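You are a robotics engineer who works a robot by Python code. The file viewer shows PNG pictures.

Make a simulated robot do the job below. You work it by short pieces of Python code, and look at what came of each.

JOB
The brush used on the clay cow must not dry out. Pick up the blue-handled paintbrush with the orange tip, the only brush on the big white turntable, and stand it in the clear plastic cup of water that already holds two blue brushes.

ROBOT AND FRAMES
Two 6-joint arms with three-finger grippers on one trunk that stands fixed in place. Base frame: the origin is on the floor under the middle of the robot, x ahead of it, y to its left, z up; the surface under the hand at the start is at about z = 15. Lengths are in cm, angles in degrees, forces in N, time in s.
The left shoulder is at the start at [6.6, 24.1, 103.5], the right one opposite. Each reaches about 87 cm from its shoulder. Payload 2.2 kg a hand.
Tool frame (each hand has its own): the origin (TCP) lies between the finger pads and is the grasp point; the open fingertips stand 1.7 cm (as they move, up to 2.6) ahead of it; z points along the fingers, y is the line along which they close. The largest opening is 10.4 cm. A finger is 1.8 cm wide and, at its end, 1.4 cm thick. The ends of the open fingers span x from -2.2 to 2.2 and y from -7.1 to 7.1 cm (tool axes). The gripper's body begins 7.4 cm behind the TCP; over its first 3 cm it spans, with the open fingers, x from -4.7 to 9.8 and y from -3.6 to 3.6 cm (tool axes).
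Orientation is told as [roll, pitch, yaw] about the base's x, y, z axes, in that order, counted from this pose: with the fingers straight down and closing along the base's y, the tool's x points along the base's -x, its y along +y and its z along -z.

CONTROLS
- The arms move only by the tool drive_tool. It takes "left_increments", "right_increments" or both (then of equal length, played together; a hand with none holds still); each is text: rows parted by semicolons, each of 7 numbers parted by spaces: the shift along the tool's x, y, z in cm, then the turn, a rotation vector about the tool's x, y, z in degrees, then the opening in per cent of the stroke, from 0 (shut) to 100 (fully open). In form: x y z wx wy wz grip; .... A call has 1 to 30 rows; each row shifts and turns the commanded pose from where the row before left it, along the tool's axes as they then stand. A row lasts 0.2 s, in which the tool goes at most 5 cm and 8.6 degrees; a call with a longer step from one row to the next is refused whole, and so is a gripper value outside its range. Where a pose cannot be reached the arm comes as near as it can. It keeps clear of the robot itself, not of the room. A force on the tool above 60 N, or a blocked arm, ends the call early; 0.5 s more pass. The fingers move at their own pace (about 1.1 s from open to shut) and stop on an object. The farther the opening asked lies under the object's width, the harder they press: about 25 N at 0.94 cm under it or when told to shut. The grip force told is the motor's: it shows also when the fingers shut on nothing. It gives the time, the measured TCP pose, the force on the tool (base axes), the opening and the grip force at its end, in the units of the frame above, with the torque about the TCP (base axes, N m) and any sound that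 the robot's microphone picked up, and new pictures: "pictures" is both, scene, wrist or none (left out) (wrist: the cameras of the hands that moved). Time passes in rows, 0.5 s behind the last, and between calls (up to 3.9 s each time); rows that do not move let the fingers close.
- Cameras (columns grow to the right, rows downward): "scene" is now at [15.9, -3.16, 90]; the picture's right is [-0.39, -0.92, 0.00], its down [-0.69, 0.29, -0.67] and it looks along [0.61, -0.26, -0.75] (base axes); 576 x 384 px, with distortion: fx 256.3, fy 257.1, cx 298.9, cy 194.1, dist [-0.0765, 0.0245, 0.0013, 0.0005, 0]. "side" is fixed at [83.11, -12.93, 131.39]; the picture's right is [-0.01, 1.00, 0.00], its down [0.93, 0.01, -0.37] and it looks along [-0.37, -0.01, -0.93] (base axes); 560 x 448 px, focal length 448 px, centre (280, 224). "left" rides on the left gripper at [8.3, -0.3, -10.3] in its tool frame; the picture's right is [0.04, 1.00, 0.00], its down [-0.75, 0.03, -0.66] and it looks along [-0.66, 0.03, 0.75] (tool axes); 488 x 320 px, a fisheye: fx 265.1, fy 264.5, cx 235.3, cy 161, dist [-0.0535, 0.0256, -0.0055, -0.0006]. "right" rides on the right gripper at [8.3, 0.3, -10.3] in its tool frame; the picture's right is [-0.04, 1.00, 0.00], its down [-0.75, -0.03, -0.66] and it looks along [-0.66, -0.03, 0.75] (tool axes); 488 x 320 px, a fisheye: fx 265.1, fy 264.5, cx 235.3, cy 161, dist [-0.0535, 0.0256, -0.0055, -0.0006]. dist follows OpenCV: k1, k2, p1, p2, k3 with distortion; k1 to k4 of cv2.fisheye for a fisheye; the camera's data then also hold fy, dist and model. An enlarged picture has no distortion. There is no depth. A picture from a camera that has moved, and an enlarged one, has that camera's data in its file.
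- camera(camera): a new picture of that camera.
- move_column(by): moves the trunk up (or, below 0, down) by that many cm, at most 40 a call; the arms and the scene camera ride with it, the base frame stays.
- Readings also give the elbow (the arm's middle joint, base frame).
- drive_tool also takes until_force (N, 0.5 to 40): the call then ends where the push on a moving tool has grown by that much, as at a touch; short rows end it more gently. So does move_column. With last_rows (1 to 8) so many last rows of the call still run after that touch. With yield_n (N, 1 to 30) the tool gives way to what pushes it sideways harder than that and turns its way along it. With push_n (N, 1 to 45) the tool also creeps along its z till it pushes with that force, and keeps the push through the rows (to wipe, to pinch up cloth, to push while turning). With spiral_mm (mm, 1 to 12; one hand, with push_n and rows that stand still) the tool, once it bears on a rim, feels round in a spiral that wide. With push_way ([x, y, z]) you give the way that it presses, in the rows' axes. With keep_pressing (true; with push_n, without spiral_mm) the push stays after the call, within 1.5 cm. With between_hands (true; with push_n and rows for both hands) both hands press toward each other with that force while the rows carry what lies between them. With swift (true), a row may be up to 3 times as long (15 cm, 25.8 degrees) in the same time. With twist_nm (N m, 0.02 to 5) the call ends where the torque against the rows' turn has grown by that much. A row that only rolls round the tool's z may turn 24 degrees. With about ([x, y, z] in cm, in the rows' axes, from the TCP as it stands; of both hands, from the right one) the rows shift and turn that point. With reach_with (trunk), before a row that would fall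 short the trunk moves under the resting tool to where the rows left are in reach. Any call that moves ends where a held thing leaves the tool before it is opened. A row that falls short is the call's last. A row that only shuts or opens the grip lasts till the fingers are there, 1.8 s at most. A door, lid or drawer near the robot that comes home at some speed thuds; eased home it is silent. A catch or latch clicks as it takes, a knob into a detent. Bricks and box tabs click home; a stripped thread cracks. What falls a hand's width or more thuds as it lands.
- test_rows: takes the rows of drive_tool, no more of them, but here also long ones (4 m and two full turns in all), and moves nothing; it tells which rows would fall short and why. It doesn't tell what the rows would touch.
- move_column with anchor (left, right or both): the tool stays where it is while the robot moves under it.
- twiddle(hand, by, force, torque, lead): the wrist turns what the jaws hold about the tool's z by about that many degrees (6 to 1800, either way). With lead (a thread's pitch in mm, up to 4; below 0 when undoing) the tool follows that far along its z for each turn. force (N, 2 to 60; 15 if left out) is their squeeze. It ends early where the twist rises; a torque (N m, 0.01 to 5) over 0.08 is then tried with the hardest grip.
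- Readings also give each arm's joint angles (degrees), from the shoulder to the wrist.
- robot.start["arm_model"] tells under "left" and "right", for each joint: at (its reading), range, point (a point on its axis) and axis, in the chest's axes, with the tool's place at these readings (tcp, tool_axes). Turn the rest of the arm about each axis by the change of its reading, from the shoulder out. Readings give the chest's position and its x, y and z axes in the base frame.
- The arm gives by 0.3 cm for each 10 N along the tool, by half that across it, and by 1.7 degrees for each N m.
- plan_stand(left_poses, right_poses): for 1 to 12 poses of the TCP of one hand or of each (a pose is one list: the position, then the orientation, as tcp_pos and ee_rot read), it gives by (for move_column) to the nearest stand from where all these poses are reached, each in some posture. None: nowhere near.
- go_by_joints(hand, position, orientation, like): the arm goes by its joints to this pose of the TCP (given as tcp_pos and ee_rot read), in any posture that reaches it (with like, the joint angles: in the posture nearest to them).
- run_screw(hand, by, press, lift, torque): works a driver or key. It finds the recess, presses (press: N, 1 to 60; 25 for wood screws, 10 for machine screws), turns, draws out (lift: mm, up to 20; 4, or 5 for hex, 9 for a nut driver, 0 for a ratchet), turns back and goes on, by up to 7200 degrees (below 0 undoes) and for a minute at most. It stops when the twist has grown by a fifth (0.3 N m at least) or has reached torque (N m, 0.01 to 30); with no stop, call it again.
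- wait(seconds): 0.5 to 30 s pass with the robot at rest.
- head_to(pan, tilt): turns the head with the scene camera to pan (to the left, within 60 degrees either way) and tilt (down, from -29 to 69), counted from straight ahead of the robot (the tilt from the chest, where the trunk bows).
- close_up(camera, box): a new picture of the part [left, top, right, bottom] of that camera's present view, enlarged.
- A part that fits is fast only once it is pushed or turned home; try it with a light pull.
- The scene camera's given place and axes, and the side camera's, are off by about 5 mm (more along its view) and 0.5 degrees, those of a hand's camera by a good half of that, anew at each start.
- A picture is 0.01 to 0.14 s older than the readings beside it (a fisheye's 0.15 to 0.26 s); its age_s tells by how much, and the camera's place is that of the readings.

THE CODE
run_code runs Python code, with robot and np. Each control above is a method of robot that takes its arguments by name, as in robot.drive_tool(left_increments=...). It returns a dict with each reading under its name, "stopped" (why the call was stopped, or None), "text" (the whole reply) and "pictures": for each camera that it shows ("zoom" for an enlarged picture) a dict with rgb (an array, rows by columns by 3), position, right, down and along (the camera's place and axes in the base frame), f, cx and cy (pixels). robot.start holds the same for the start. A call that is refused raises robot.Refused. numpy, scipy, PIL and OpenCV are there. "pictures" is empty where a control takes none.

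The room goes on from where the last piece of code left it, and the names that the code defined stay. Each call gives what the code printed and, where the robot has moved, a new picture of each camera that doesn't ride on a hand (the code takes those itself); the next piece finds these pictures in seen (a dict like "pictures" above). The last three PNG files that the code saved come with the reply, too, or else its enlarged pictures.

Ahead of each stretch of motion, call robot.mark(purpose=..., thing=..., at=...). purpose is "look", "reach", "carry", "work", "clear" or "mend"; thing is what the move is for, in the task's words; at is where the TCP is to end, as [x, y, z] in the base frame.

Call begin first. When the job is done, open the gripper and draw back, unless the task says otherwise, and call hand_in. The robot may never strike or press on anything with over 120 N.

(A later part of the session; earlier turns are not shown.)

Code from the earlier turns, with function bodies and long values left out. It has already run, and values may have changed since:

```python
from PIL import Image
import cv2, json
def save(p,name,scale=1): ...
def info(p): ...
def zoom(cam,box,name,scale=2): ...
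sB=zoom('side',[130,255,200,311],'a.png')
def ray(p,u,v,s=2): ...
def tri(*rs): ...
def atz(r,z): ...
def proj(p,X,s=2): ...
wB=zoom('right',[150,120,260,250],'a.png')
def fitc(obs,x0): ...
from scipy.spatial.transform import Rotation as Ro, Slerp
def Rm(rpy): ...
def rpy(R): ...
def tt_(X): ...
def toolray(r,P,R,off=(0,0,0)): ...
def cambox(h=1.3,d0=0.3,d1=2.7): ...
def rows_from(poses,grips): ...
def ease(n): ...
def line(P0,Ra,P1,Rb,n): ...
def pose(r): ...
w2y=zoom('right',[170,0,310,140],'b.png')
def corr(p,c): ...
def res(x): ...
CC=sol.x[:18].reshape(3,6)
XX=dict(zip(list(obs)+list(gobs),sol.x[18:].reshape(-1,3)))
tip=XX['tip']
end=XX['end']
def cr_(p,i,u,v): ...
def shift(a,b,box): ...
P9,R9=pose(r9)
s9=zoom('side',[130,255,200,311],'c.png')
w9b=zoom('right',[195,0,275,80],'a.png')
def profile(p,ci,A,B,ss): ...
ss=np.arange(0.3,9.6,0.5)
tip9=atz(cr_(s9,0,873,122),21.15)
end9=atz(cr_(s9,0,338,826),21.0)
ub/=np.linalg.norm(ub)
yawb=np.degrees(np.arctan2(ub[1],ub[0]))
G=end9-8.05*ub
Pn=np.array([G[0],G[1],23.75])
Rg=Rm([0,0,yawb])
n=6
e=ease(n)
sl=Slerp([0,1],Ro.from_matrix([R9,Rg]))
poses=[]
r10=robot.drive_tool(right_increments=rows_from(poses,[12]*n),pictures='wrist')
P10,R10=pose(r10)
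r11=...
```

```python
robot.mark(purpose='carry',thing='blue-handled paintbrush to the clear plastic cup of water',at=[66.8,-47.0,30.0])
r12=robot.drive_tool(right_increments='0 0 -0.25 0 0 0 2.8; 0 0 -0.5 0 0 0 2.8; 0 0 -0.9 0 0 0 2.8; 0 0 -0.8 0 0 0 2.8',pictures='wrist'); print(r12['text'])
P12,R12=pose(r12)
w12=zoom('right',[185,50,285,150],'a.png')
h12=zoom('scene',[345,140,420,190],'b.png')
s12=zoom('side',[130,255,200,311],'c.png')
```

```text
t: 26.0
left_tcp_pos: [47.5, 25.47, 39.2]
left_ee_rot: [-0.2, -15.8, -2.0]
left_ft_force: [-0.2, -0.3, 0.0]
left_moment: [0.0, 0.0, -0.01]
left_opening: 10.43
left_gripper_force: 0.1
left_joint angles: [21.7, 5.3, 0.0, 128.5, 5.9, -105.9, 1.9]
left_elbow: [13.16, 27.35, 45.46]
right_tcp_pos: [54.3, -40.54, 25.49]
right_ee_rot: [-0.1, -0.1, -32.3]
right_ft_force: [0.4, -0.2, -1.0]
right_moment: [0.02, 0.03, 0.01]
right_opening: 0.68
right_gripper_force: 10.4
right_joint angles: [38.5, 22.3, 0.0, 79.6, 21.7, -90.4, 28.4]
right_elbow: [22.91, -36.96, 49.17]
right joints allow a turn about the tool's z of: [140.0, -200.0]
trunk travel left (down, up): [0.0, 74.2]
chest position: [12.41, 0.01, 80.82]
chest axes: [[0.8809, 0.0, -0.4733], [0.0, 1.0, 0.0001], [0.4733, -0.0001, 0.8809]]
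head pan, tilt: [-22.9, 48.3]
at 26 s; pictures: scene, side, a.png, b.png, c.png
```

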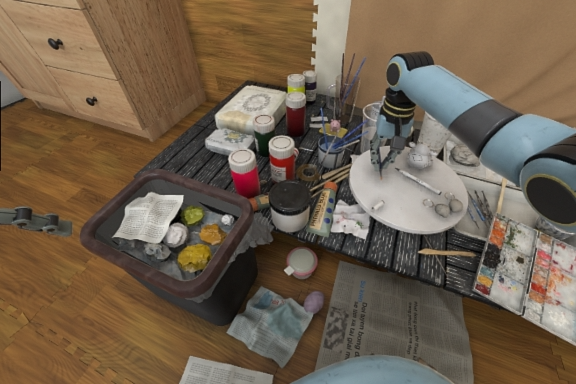

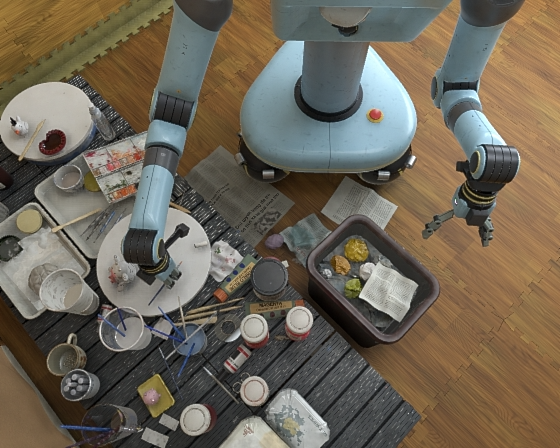

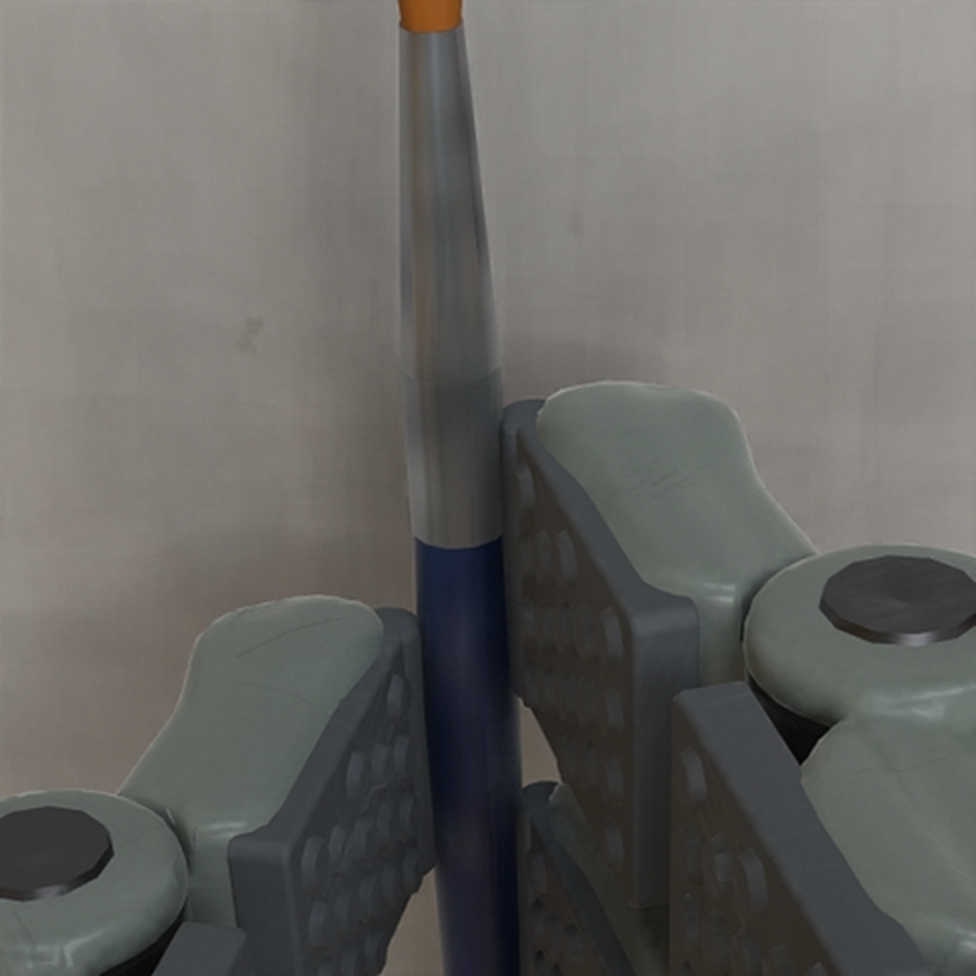

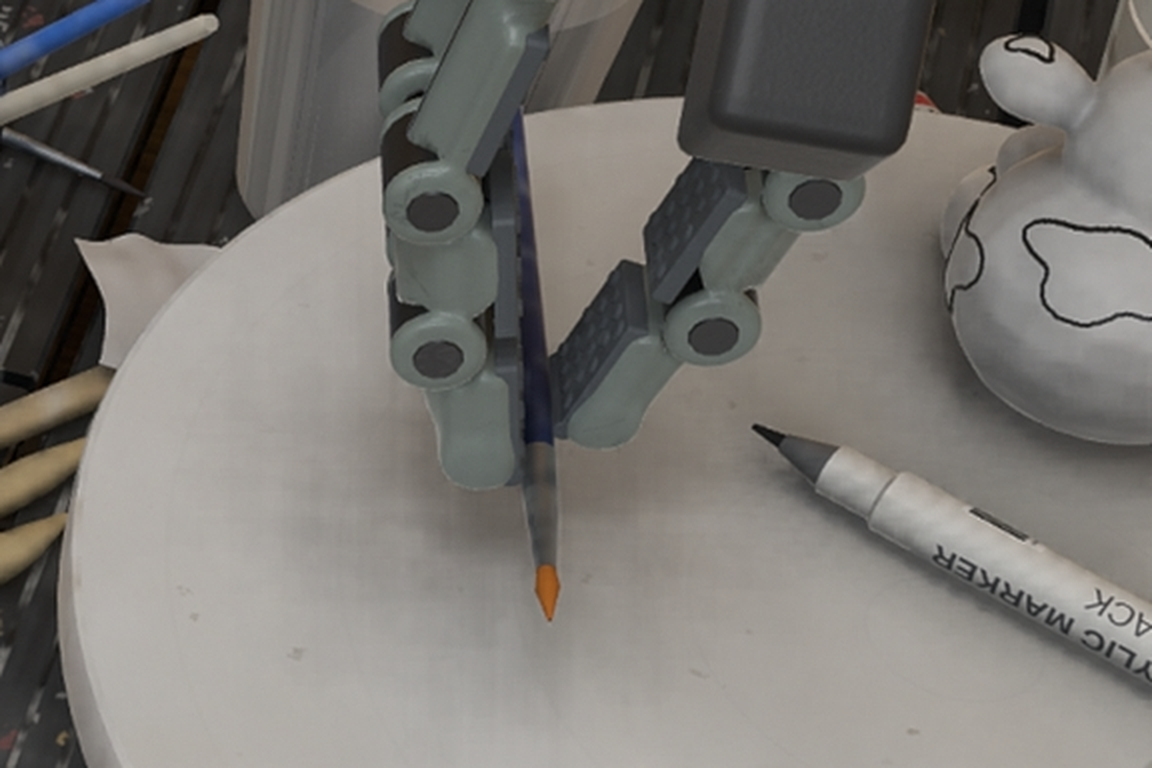

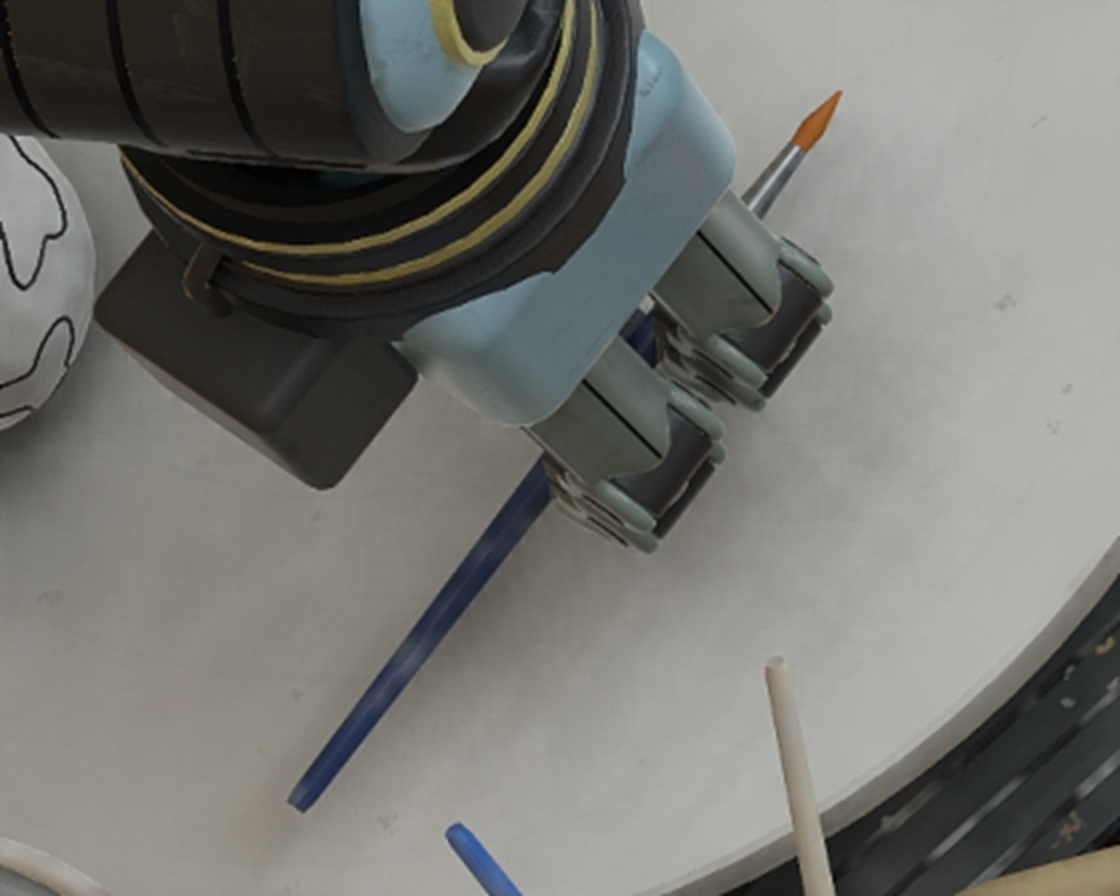

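```python
Xt=tri(cr_(s12,0,840,91),cr_(h12,1,550,622)); print('tip in tool',(R12.T@(Xt[0]-P12)).round(2),Xt[1])
Xe=atz(cr_(s12,0,295,807),23.1); print('end in tool',(R12.T@(Xe-P12)).round(2))
tipT=np.array([5.45,0,2.05]); endT=np.array([-8.05,0,2.3])
cup=np.array([67.69,-48.45]); ZR=28.87
def seg(a,b,r,step=0.3):
    a=np.array(a,float);b=np.array(b,float);n=int(np.linalg.norm(b-a)/step)+2
    return np.c_[a+(b-a)*np.linspace(0,1,n)[:,None],np.full(n,r)]
th=np.linspace(0,2*np.pi,100,endpoint=False)
def ring(z,R,r,c=cup): return np.c_[c[0]+R*np.cos(th),c[1]+R*np.sin(th),np.full(100,z),np.full(100,r)]
def ext(a,b,z): return a+(b-a)*(z-a[2])/(b[2]-a[2])
jar=np.array([67.3,-35.8,20.])
OB={'rim':ring(ZR,4.78,0.22),'wall':np.vstack([ring(z,3.25+(4.6-3.25)*(z-15)/13.87,0.03) for z in np.arange(21,28.8,0.6)]),
'b1':seg(XX['b1'],ext(XX['b1'],XX['b1w'],15.4),.25),'b2':seg(XX['b2'],ext(XX['b2'],XX['b2w'],15.4),.25),
'n1':seg(XX['n1'],jar,.22),'n2':seg(XX['n2'],jar,.22),'n3':seg(XX['n3'],jar,.22),
'cow':np.array([[52,-51.5,23.5,3.6],[52.7,-52,26.3,2.3],[55,-50.2,26.5,1.2]])}
def sdbox(p,lo,hi):
    lo=np.array(lo);hi=np.array(hi);q=np.abs(p-(lo+hi)/2)-(hi-lo)/2
    return np.linalg.norm(np.maximum(q,0),axis=1)+np.minimum(q.max(1),0)
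def sdseg(p,a,b):
    a=np.array(a,float);b=np.array(b,float);t=np.clip((p-a)@(b-a)/((b-a)@(b-a)),0,1);return np.linalg.norm(p-a-t[:,None]*(b-a),axis=1)
ch=[(2.0,-8.0),(3.15,-3.33),(2.55,-0.4),(1.3,1.8)]
def sdhand(p):
    out={}
    for nm,sg,hx in(('fing',1,2.35),('thumb',-1,1.08)):
        q=np.c_[p[:,1]*sg,p[:,2]]
        d=np.min([sdseg(q+[o,0],a,b) for a,b in zip(ch[:-1],ch[1:]) for o in (0,0.55)],0)-0.75
        w=np.c_[d,np.abs(p[:,0])-hx]; out[nm]=np.linalg.norm(np.maximum(w,0),axis=1)+np.minimum(w.max(1),0)
    out['body']=np.minimum(sdbox(p,[-2.9,-3.6,-14],[3.1,3.6,-7.5]),sdbox(p,[-4.7,-1.7,-12.5],[-2.8,1.7,-8.3]))
    out['wrist']=sdseg(p,[0,0,-15],[0,0,-22])-5
    out['cam']=np.minimum(sdbox(p,[7.1,-1.3,-13.6],[11.4,1.9,-9.2]),sdseg(p,[4,.3,-13.2],[8.5,.3,-12.3])-0.9)
    out['brush']=sdseg(p,tipT,endT)-0.3
    return out
ALL=np.vstack(list(OB.values())); LAB=np.concatenate([[k]*len(v) for k,v in OB.items()])
def clear(P,R,verbose=False):
    o=sdhand((ALL[:,:3]-P)@R); 
    if verbose: return sorted([(round(float((d-ALL[:,3])[LAB==k].min()),2),nm,k) for nm,d in o.items() for k in OB])[:verbose]
    return min((d-ALL[:,3]).min() for d in o.values())
def Rrel(yaw,beta,roll): return Rm([0,-(90-beta),yaw])@Ro.from_euler('z',roll,degrees=True).as_matrix()
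from scipy.optimize import differential_evolution
for beta in (20,27,33):
    def cost(x):
        R=Rrel(x[3],beta,x[4]); T=np.r_[cup+x[:2],x[2]]; P=T-R@tipT
        return x[2]+8*max(0,0.55-clear(P,R))+0.005*abs(x[4])
    o=differential_evolution(cost,[(-3,3),(-3,3),(22,28),(-50,-10),(-20,20)],seed=1,maxiter=45,popsize=10,tol=1e-4,polish=False)
    x=o.x; R=Rrel(x[3],beta,x[4]); T=np.r_[cup+x[:2],x[2]]; P=T-R@tipT
    print(beta,x.round(2),P.round(2),rpy(R).round(1),'lean',np.degrees(np.arccos(-R[2,0])).round(1),clear(P,R,7))
```

```text
tip in tool [5.4  0.05 2.34] [0.01, 0.01]
end in tool [-8.09  0.1   2.4 ]
20 [  1.5   -0.53  24.69 -26.95   3.34] [ 68.99 -49.24  30.5 ] [  9.1 -69.7 -36.6] lean 20.3 [(0.56, 'thumb', 'b1'), (0.57, 'fing', 'rim'), (0.57, 'thumb', 'rim'), (0.59, 'thumb', 'b2'), (0.61, 'thumb', 'wall'), (0.66, 'fing', 'wall'), (0.96, 'brush', 'rim')]
27 [  0.91   0.45  24.29 -19.     7.67] [ 68.95 -48.9   30.04] [ 14.7 -62.  -35.5] lean 28.0 [(0.55, 'thumb', 'b1'), (0.56, 'fing', 'rim'), (0.57, 'thumb', 'rim'), (0.61, 'thumb', 'b2'), (0.62, 'thumb', 'wall'), (0.65, 'fing', 'wall'), (0.92, 'brush', 'rim')]
33 [  0.09   0.86  24.25 -21.32   8.68] [ 68.62 -48.8   29.89] [ 13.1 -56.  -37. ] lean 34.0 [(0.55, 'fing', 'rim'), (0.58, 'thumb', 'b1'), (0.63, 'thumb', 'b2'), (0.64, 'fing', 'wall'), (0.7, 'thumb', 'rim'), (0.76, 'thumb', 'wall'), (1.04, 'brush', 'rim')]
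at 26 s; pictures: none, as the robot has not moved
```

```python
tipT=np.array([5.4,0.03,2.3]); endT=np.array([-8.1,0.05,2.35])
def cost(x):
    R=Rrel(x[2],25,x[3]); T=np.r_[cup+x[:2],24.55]; P=T-R@tipT
    return -min(clear(P+[0,0,dz],R) for dz in (0,0.8,1.6,2.6))+0.004*abs(x[3])
o=differential_evolution(cost,[(-2,3),(-2,2),(-40,-12),(-12,12)],seed=2,maxiter=25,popsize=10,tol=1e-4,polish=False)
x=o.x; RF=Rrel(x[2],25,x[3]); TF=np.r_[cup+x[:2],24.55]; PF=TF-RF@tipT
print(x.round(2),PF.round(2),rpy(RF).round(1),clear(PF,RF,6))
PH=PF+[0,0,3.2]
def bez(c,t): 
    from math import comb
    n=len(c)-1; return sum(comb(n,i)*(1-t)**(n-i)*t**i*np.array(ci) for i,ci in enumerate(c))
ctrl=[P12,P12+[0,0,12],np.r_[(P12[:2]+PH[:2])/2,42.5],PH+[0,0,8],PH]
n=17; sl=Slerp([0,1],Ro.from_matrix([R12,RF])); poses=[]
for t,s in zip(np.linspace(0,1,n+1),ease(n)):
    a=np.clip((t-0.08)/0.74,0,1); a=a*a*(3-2*a)
    poses.append((bez(ctrl,s),sl(a).as_matrix()))
for (P,R),(Pp,Rp) in zip(poses[1:],poses[:-1]): print(P.round(1),(P+R@tipT).round(1),round(np.linalg.norm(P-Pp),1),round(np.degrees(Ro.from_matrix(Rp.T@R).magnitude()),1),clear(P,R,1))
rows=rows_from(poses,[2.8]*n)
print(robot.test_rows(right_increments=rows)['text'])
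w12b=zoom('right',[185,50,285,150],'a.png')
```

```text
[  1.38   0.37 -19.83   7.98] [ 68.97 -48.87  30.36] [ 16.6 -63.8 -38.2] [(0.7, 'fing', 'rim'), (0.7, 'thumb', 'b1'), (0.71, 'thumb', 'b2'), (0.74, 'fing', 'wall'), (0.74, 'thumb', 'rim'), (0.79, 'thumb', 'wall')]
[ 54.3 -40.5  26. ] [ 49.8 -37.6  23.7] 0.5 0.0 [(2.42, 'fing', 'n3')]
[ 54.4 -40.6  27.3] [ 49.8 -37.7  24.9] 1.3 0.5 [(2.67, 'fing', 'n3')]
[ 54.6 -40.7  29.2] [ 50.1 -37.9  26.6] 1.9 2.5 [(2.23, 'brush', 'wall')]
[ 55.1 -41.   31.4] [ 50.8 -38.2  28.4] 2.3 4.4 [(1.46, 'brush', 'rim')]
[ 55.9 -41.5  33.7] [ 52.  -38.9  30.3] 2.5 5.8 [(3.86, 'brush', 'rim')]
[ 57.2 -42.2  35.9] [ 53.6 -39.8  31.9] 2.6 6.8 [(6.25, 'brush', 'rim')]
[ 58.8 -43.1  37.7] [ 55.7 -40.9  33.2] 2.6 7.5 [(7.28, 'fing', 'n2')]
[ 60.7 -44.2  39. ] [ 58.2 -42.3  34. ] 2.5 7.7 [(7.07, 'brush', 'n2')]
[ 62.6 -45.3  39.7] [ 60.7 -43.6  34.4] 2.3 7.6 [(6.11, 'brush', 'rim')]
[ 64.5 -46.3  39.8] [ 63.2 -44.9  34.2] 2.1 7.1 [(4.92, 'brush', 'rim')]
[ 66.1 -47.2  39.3] [ 65.3 -46.1  33.6] 1.9 6.1 [(4.45, 'brush', 'rim')]
[ 67.3 -47.9  38.4] [ 67.  -47.   32.6] 1.7 4.8 [(4.41, 'brush', 'rim')]
[ 68.2 -48.4  37.2] [ 68.2 -47.6  31.4] 1.6 3.1 [(4.04, 'brush', 'rim')]
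[ 68.7 -48.7  35.9] [ 68.8 -47.9  30.1] 1.4 1.0 [(3.25, 'brush', 'rim')]
[ 68.9 -48.8  34.7] [ 69.  -48.   28.9] 1.2 0.0 [(2.63, 'thumb', 'b1')]
[ 69.  -48.9  33.9] [ 69.1 -48.1  28.1] 0.9 0.0 [(2.07, 'thumb', 'b1')]
[ 69.  -48.9  33.6] [ 69.1 -48.1  27.8] 0.3 0.0 [(1.9, 'thumb', 'b1')]
every row is in reach
at 26 s; pictures: scene, side, a.png
```

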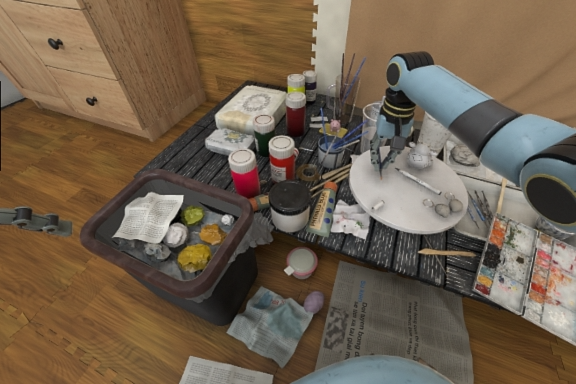

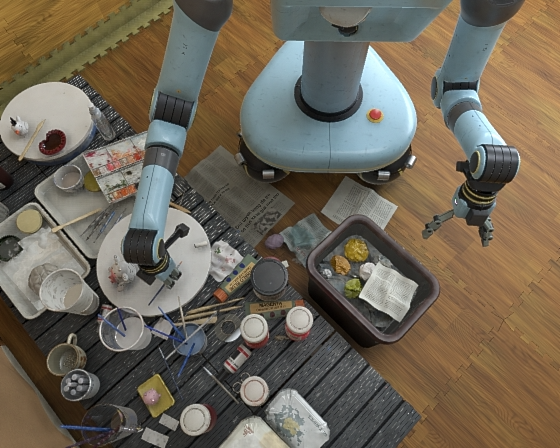

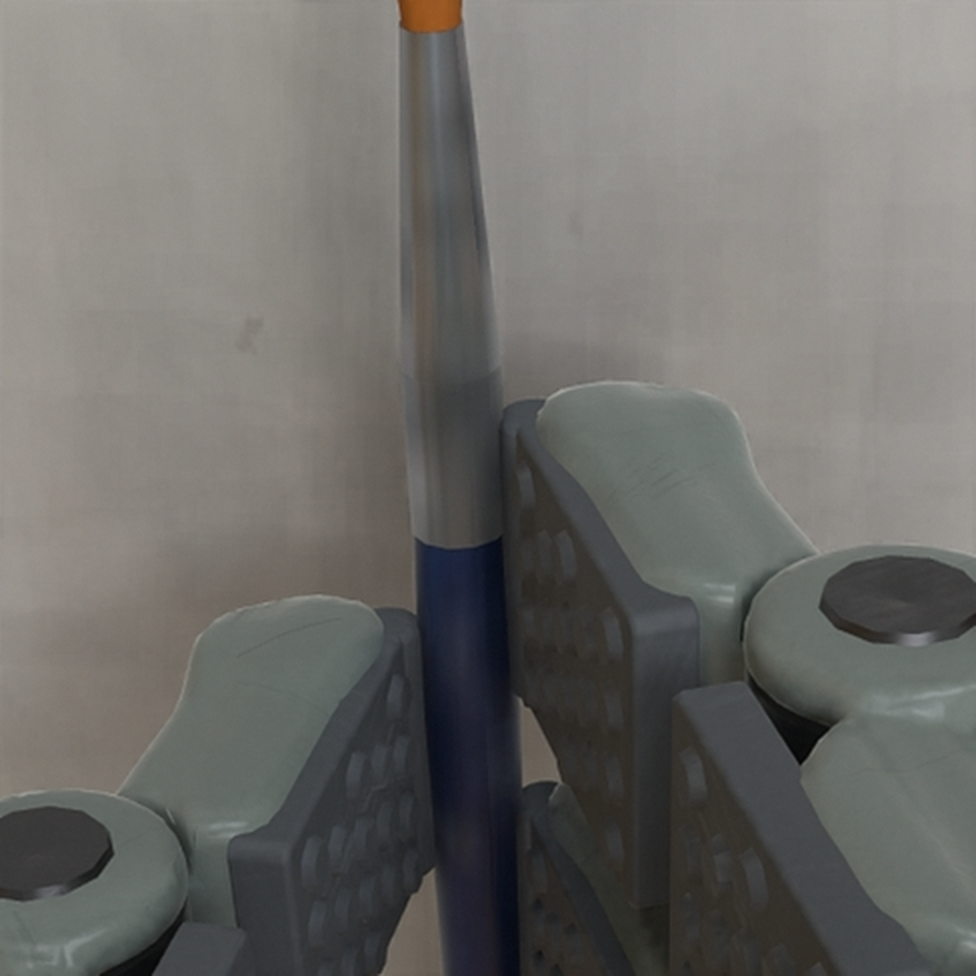

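```python
ctrl=[P12,P12-1.6*ub+[0,0,12],np.r_[(P12[:2]+PH[:2])/2,42.0],PH+[0,0,7],PH]
poses=[]
for t,s in zip(np.linspace(0,1,n+1),ease(n)):
    a=np.clip((t-0.08)/0.74,0,1); a=a*a*(3-2*a)
    poses.append((bez(ctrl,s),sl(a).as_matrix()))
cl=[round(clear(P,R),1) for P,R in poses]; print(cl); assert min(cl)>1.7
rows=rows_from(poses,[2.8]*n)
assert 'every row' in robot.test_rows(right_increments=rows)['text']
robot.mark(purpose='carry',thing='blue-handled paintbrush to the clear plastic cup of water',at=[float(v) for v in PF])
r13=robot.drive_tool(right_increments=rows,pictures='wrist'); print(r13['text'])
P13,R13=pose(r13); print(P13-PH,Ro.from_matrix(RF.T@R13).as_rotvec(degrees=True))
w13=r13['pictures']['right']
def overlay(p,ci,name,P,R):
    im=np.array(Image.fromarray(p['rgb']).resize((p['rgb'].shape[1]*2,p['rgb'].shape[0]*2),Image.LANCZOS)); q=corr(p,CC[ci])
    for X,c in ((OB['rim'][::5,:3],(255,0,0)),(np.array([XX['b1'],XX['b2'],XX['n1']]),(0,255,0)),(np.array([P+R@tipT,P+R@endT]),(255,255,0))):
        for u,v in proj(q,np.ascontiguousarray(X)): cv2.circle(im,(int(u),int(v)),2,c,-1)
    Image.fromarray(im).save(name)
overlay(w13,2,'a.png',P13,R13)
h13=zoom('scene',[335,75,440,145],'b.png'); overlay(h13,1,'b.png',P13,R13)
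s13=zoom('side',[75,285,175,365],'c.png'); overlay(s13,0,'c.png',P13,R13)
```

```text
[np.float64(2.3), np.float64(2.4), np.float64(2.7), np.float64(2.6), np.float64(1.9), np.float64(3.9), np.float64(6.3), np.float64(7.3), np.float64(7.0), np.float64(5.9), np.float64(4.4), np.float64(3.9), np.float64(4.0), np.float64(3.8), np.float64(3.2), np.float64(2.5), np.float64(2.0), np.float64(1.9)]
t: 29.9
left_tcp_pos: [47.49, 25.47, 39.19]
left_ee_rot: [-0.2, -15.8, -2.0]
left_ft_force: [-1.0, 0.5, 0.3]
left_moment: [-0.01, -0.03, 0.0]
left_opening: 10.43
left_gripper_force: 0.0
left_joint angles: [21.6, 5.3, 0.0, 128.5, 5.9, -105.9, 1.8]
left_elbow: [13.16, 27.35, 45.46]
right_tcp_pos: [68.97, -48.8, 33.52]
right_ee_rot: [17.0, -63.9, -38.5]
right_ft_force: [0.2, -0.3, -1.4]
right_moment: [0.03, -0.02, 0.02]
right_opening: 0.68
right_gripper_force: 10.1
right_joint angles: [33.3, 24.2, 0.0, 77.1, -11.1, -22.9, 47.6]
right_elbow: [20.1, -38.18, 49.03]
right joints allow a turn about the tool's z of: [120.0, -220.0]
trunk travel left (down, up): [0.0, 74.2]
chest position: [12.4, 0.01, 80.82]
chest axes: [[0.8809, 0.0, -0.4733], [0.0, 1.0, 0.0001], [0.4733, -0.0001, 0.8809]]
head pan, tilt: [-22.9, 48.3]
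[ 0.00133894  0.06882204 -0.04490006] [-0.1318541  -0.10271983  0.11563625]
at 30 s; pictures: scene, side, a.png, b.png, c.png
```

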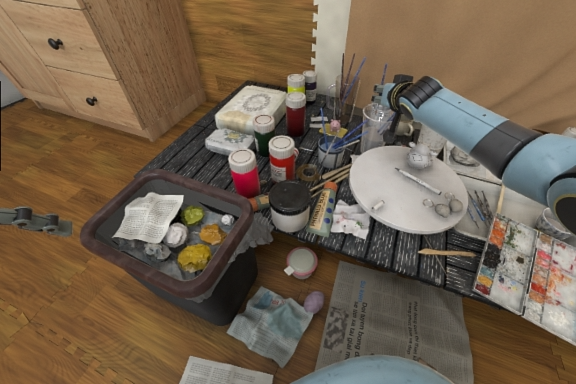

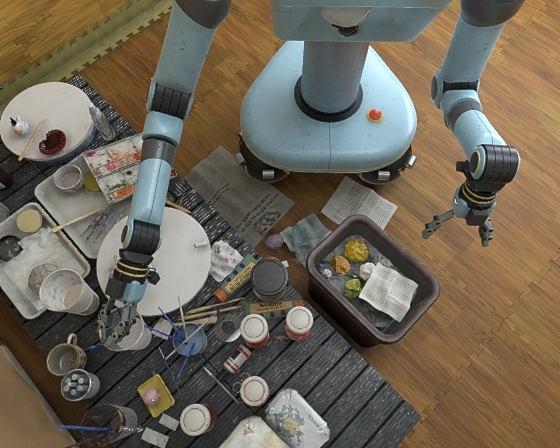

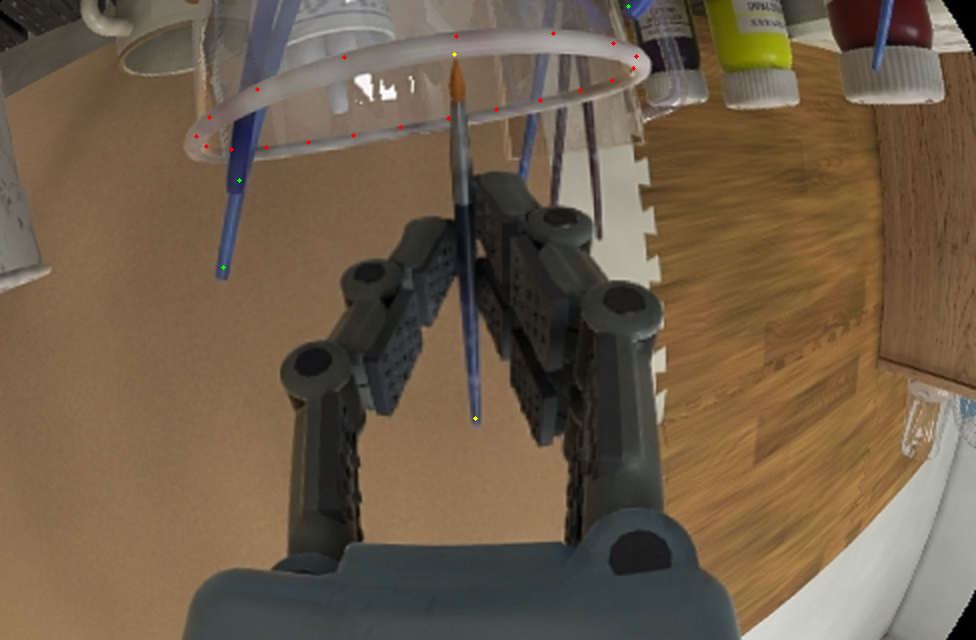

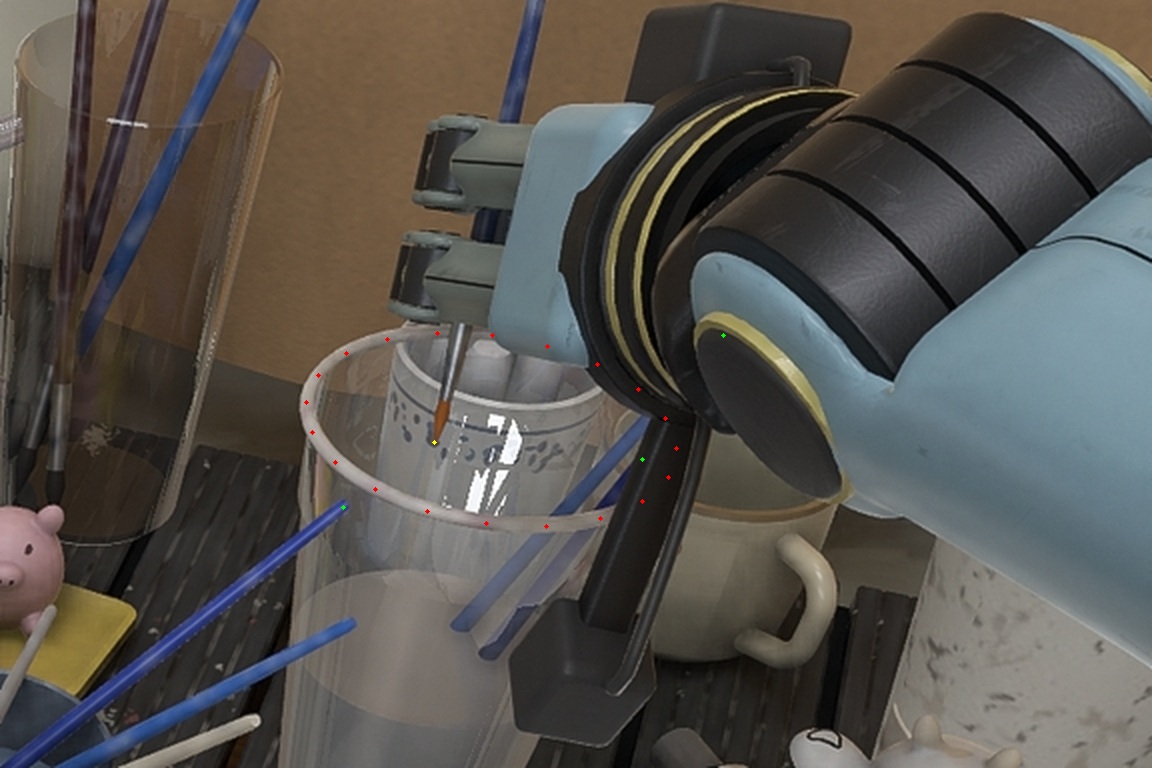

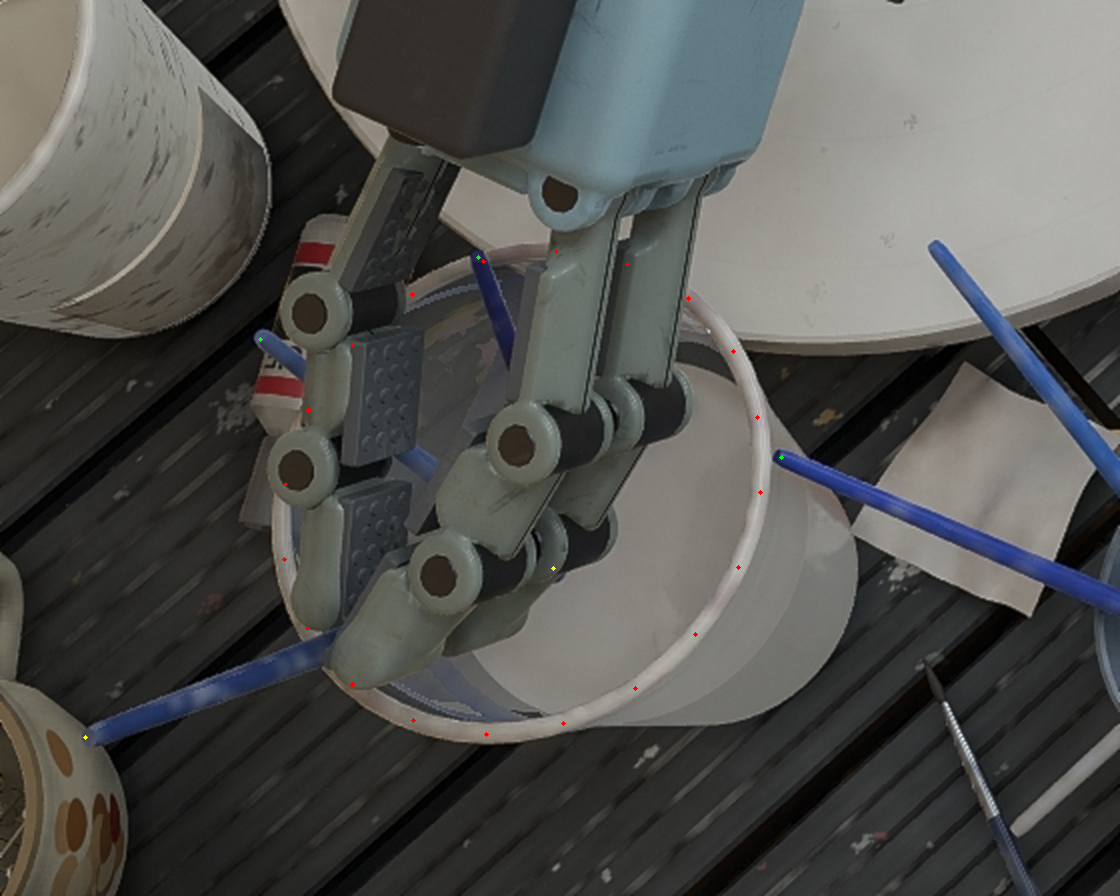

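```python
r14=robot.drive_tool(right_increments=rows_from(line(P13,R13,PF,RF,6),[2.8]*6),pictures='wrist'); print(r14['text'])
P14,R14=pose(r14); print(P14-PF,P14+R14@tipT,clear(P14,R14,6))
overlay(r14['pictures']['right'],2,'a.png',P14,R14)
h14=zoom('scene',[335,85,440,155],'b.png'); overlay(h14,1,'b.png',P14,R14)
s14=zoom('side',[75,285,175,365],'c.png'); overlay(s14,0,'c.png',P14,R14)
```

```text
t: 31.3
left_tcp_pos: [47.49, 25.47, 39.19]
left_ee_rot: [-0.2, -15.8, -2.0]
left_ft_force: [0.0, 0.5, -0.4]
left_moment: [-0.01, 0.03, 0.0]
left_opening: 10.43
left_gripper_force: 0.0
left_joint angles: [21.6, 5.3, 0.0, 128.5, 5.9, -105.9, 1.8]
left_elbow: [13.16, 27.35, 45.46]
right_tcp_pos: [68.92, -48.95, 30.43]
right_ee_rot: [17.0, -63.9, -38.5]
right_ft_force: [-0.1, -0.8, -1.5]
right_moment: [-0.03, 0.0, -0.03]
right_opening: 0.68
right_gripper_force: 10.0
right_joint angles: [34.9, 22.3, 0.0, 69.7, -16.8, -17.1, 51.6]
right_elbow: [20.8, -37.42, 48.69]
right joints allow a turn about the tool's z of: [120.0, -220.0]
trunk travel left (down, up): [0.0, 74.2]
chest position: [12.41, 0.01, 80.82]
chest axes: [[0.8809, 0.0, -0.4733], [0.0, 1.0, 0.0001], [0.4733, -0.0001, 0.8809]]
head pan, tilt: [-22.9, 48.3]
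[-0.04866106 -0.08117796  0.06509994] [ 69.03690555 -48.14708395  24.61686325] [(0.64, 'thumb', 'b1'), (0.75, 'thumb', 'rim'), (0.76, 'thumb', 'b2'), (0.78, 'fing', 'rim'), (0.8, 'thumb', 'wall'), (0.82, 'fing', 'wall')]
at 31 s; pictures: scene, side, a.png, b.png, c.png
```

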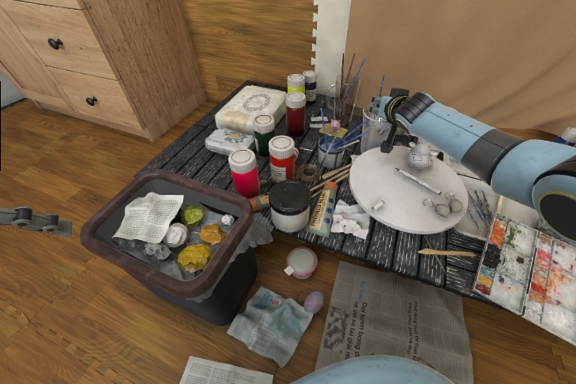

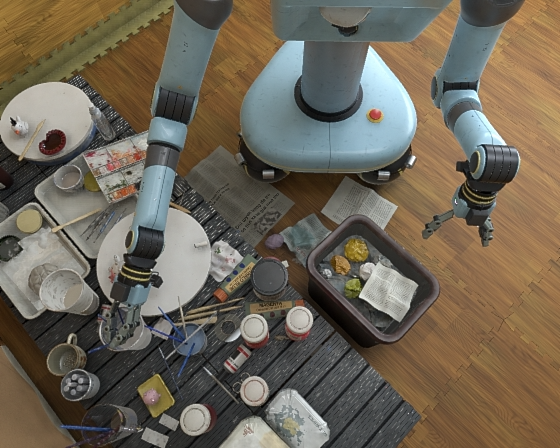

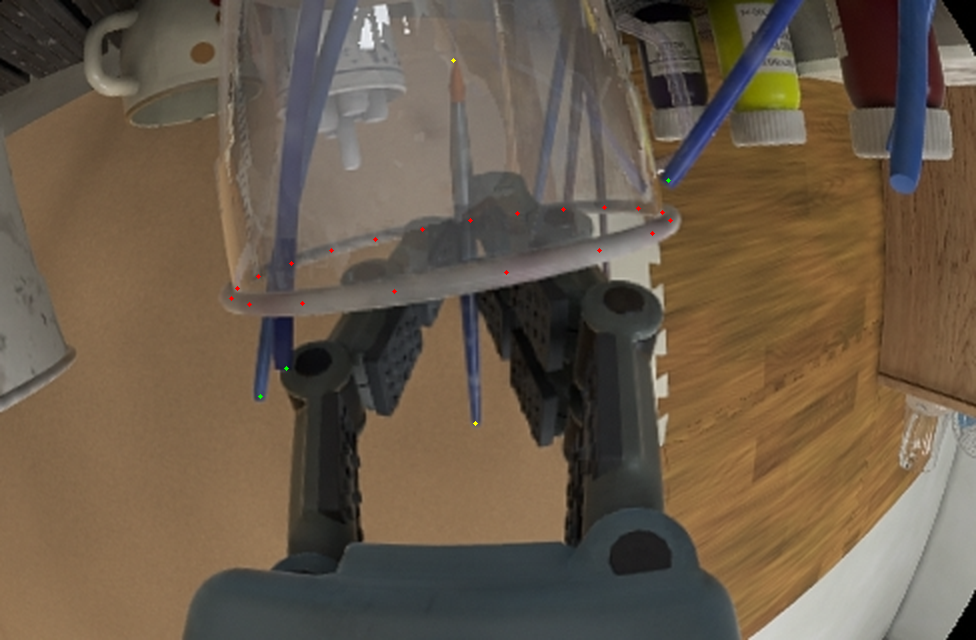

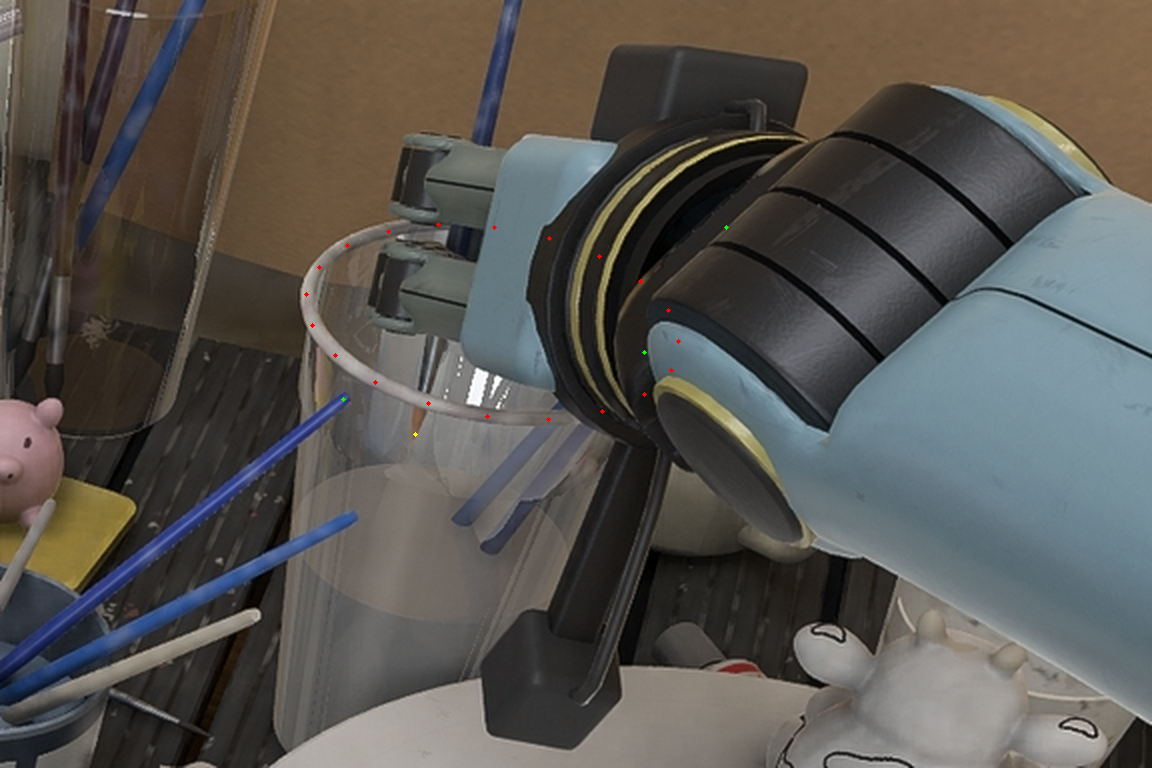

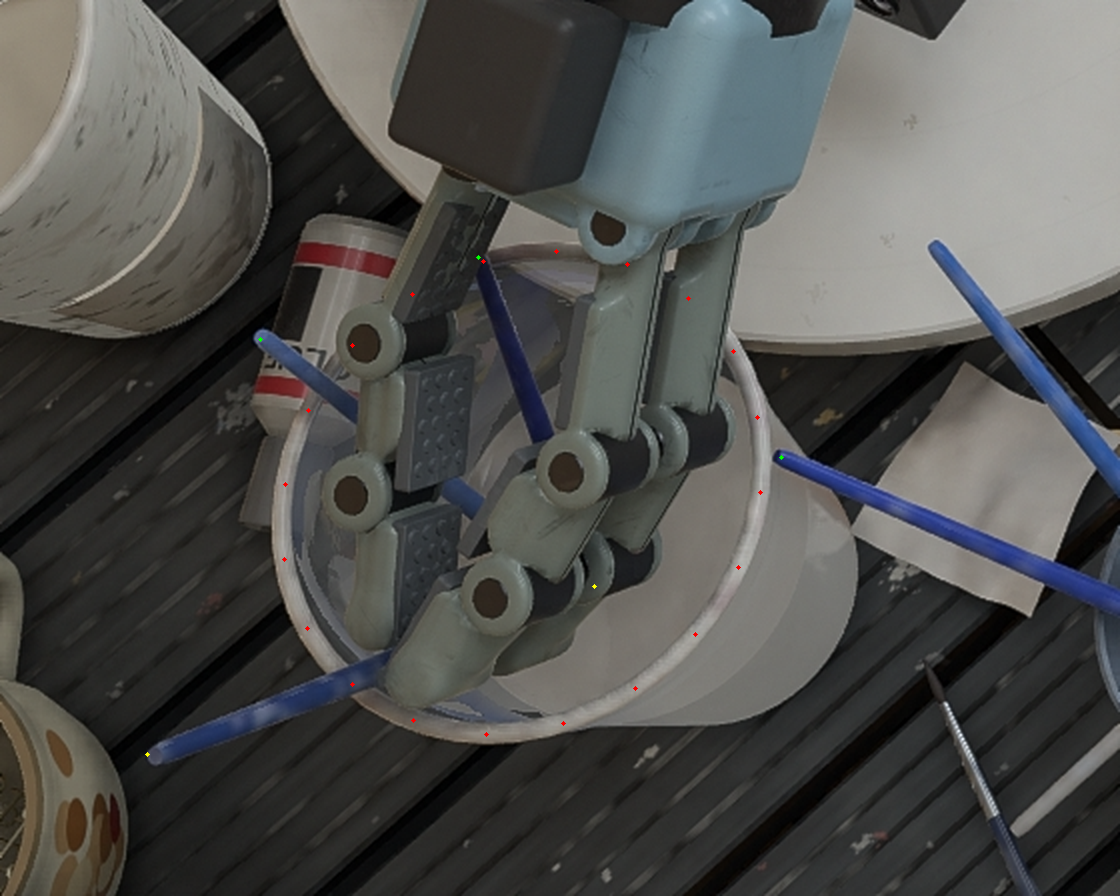

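```python
PB=P14-11*ub+[0,0,15]
robot.mark(purpose='clear',thing='blue-handled paintbrush in the clear plastic cup of water',at=[float(v) for v in PB])
r15=robot.drive_tool(right_increments='0 0 0 0 0 0 14',pictures='wrist'); print(r15['text'])
P15,R15=pose(r15)
save(robot.camera(camera='right')['pictures']['right'],'a.png',2)
h15=zoom('scene',[335,85,440,155],'b.png')
s15=zoom('side',[75,285,175,365],'c.png')
```

```text
t: 31.9
left_tcp_pos: [47.49, 25.47, 39.19]
left_ee_rot: [-0.2, -15.8, -2.0]
left_ft_force: [0.1, 0.2, -0.3]
left_mean force: [-0.25, -0.06, 0.06]
left_moment: [0.02, -0.01, 0.0]
left_opening: 10.43
left_gripper_force: 0.0
left_joint angles: [21.6, 5.3, 0.0, 128.5, 5.9, -105.9, 1.8]
left_elbow: [13.16, 27.35, 45.46]
right_tcp_pos: [68.94, -48.95, 30.45]
right_ee_rot: [16.0, -63.8, -37.5]
right_ft_force: [0.6, -0.3, 0.0]
right_mean force: [0.42, 0.3, 0.29]
right_moment: [0.02, 0.01, -0.01]
right_opening: 1.45
right_gripper_force: 0.1
right_joint angles: [35.0, 22.3, 0.0, 69.8, -17.2, -17.4, 51.4]
right_elbow: [20.89, -37.23, 48.84]
right joints allow a turn about the tool's z of: [120.0, -220.0]
trunk travel left (down, up): [0.0, 74.2]
chest position: [12.4, 0.01, 80.82]
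chest axes: [[0.8809, 0.0, -0.4732], [0.0, 1.0, 0.0001], [0.4732, -0.0001, 0.8809]]
head pan, tilt: [-22.9, 48.3]
at 32 s; pictures: scene, side, a.png, b.png, c.png
```

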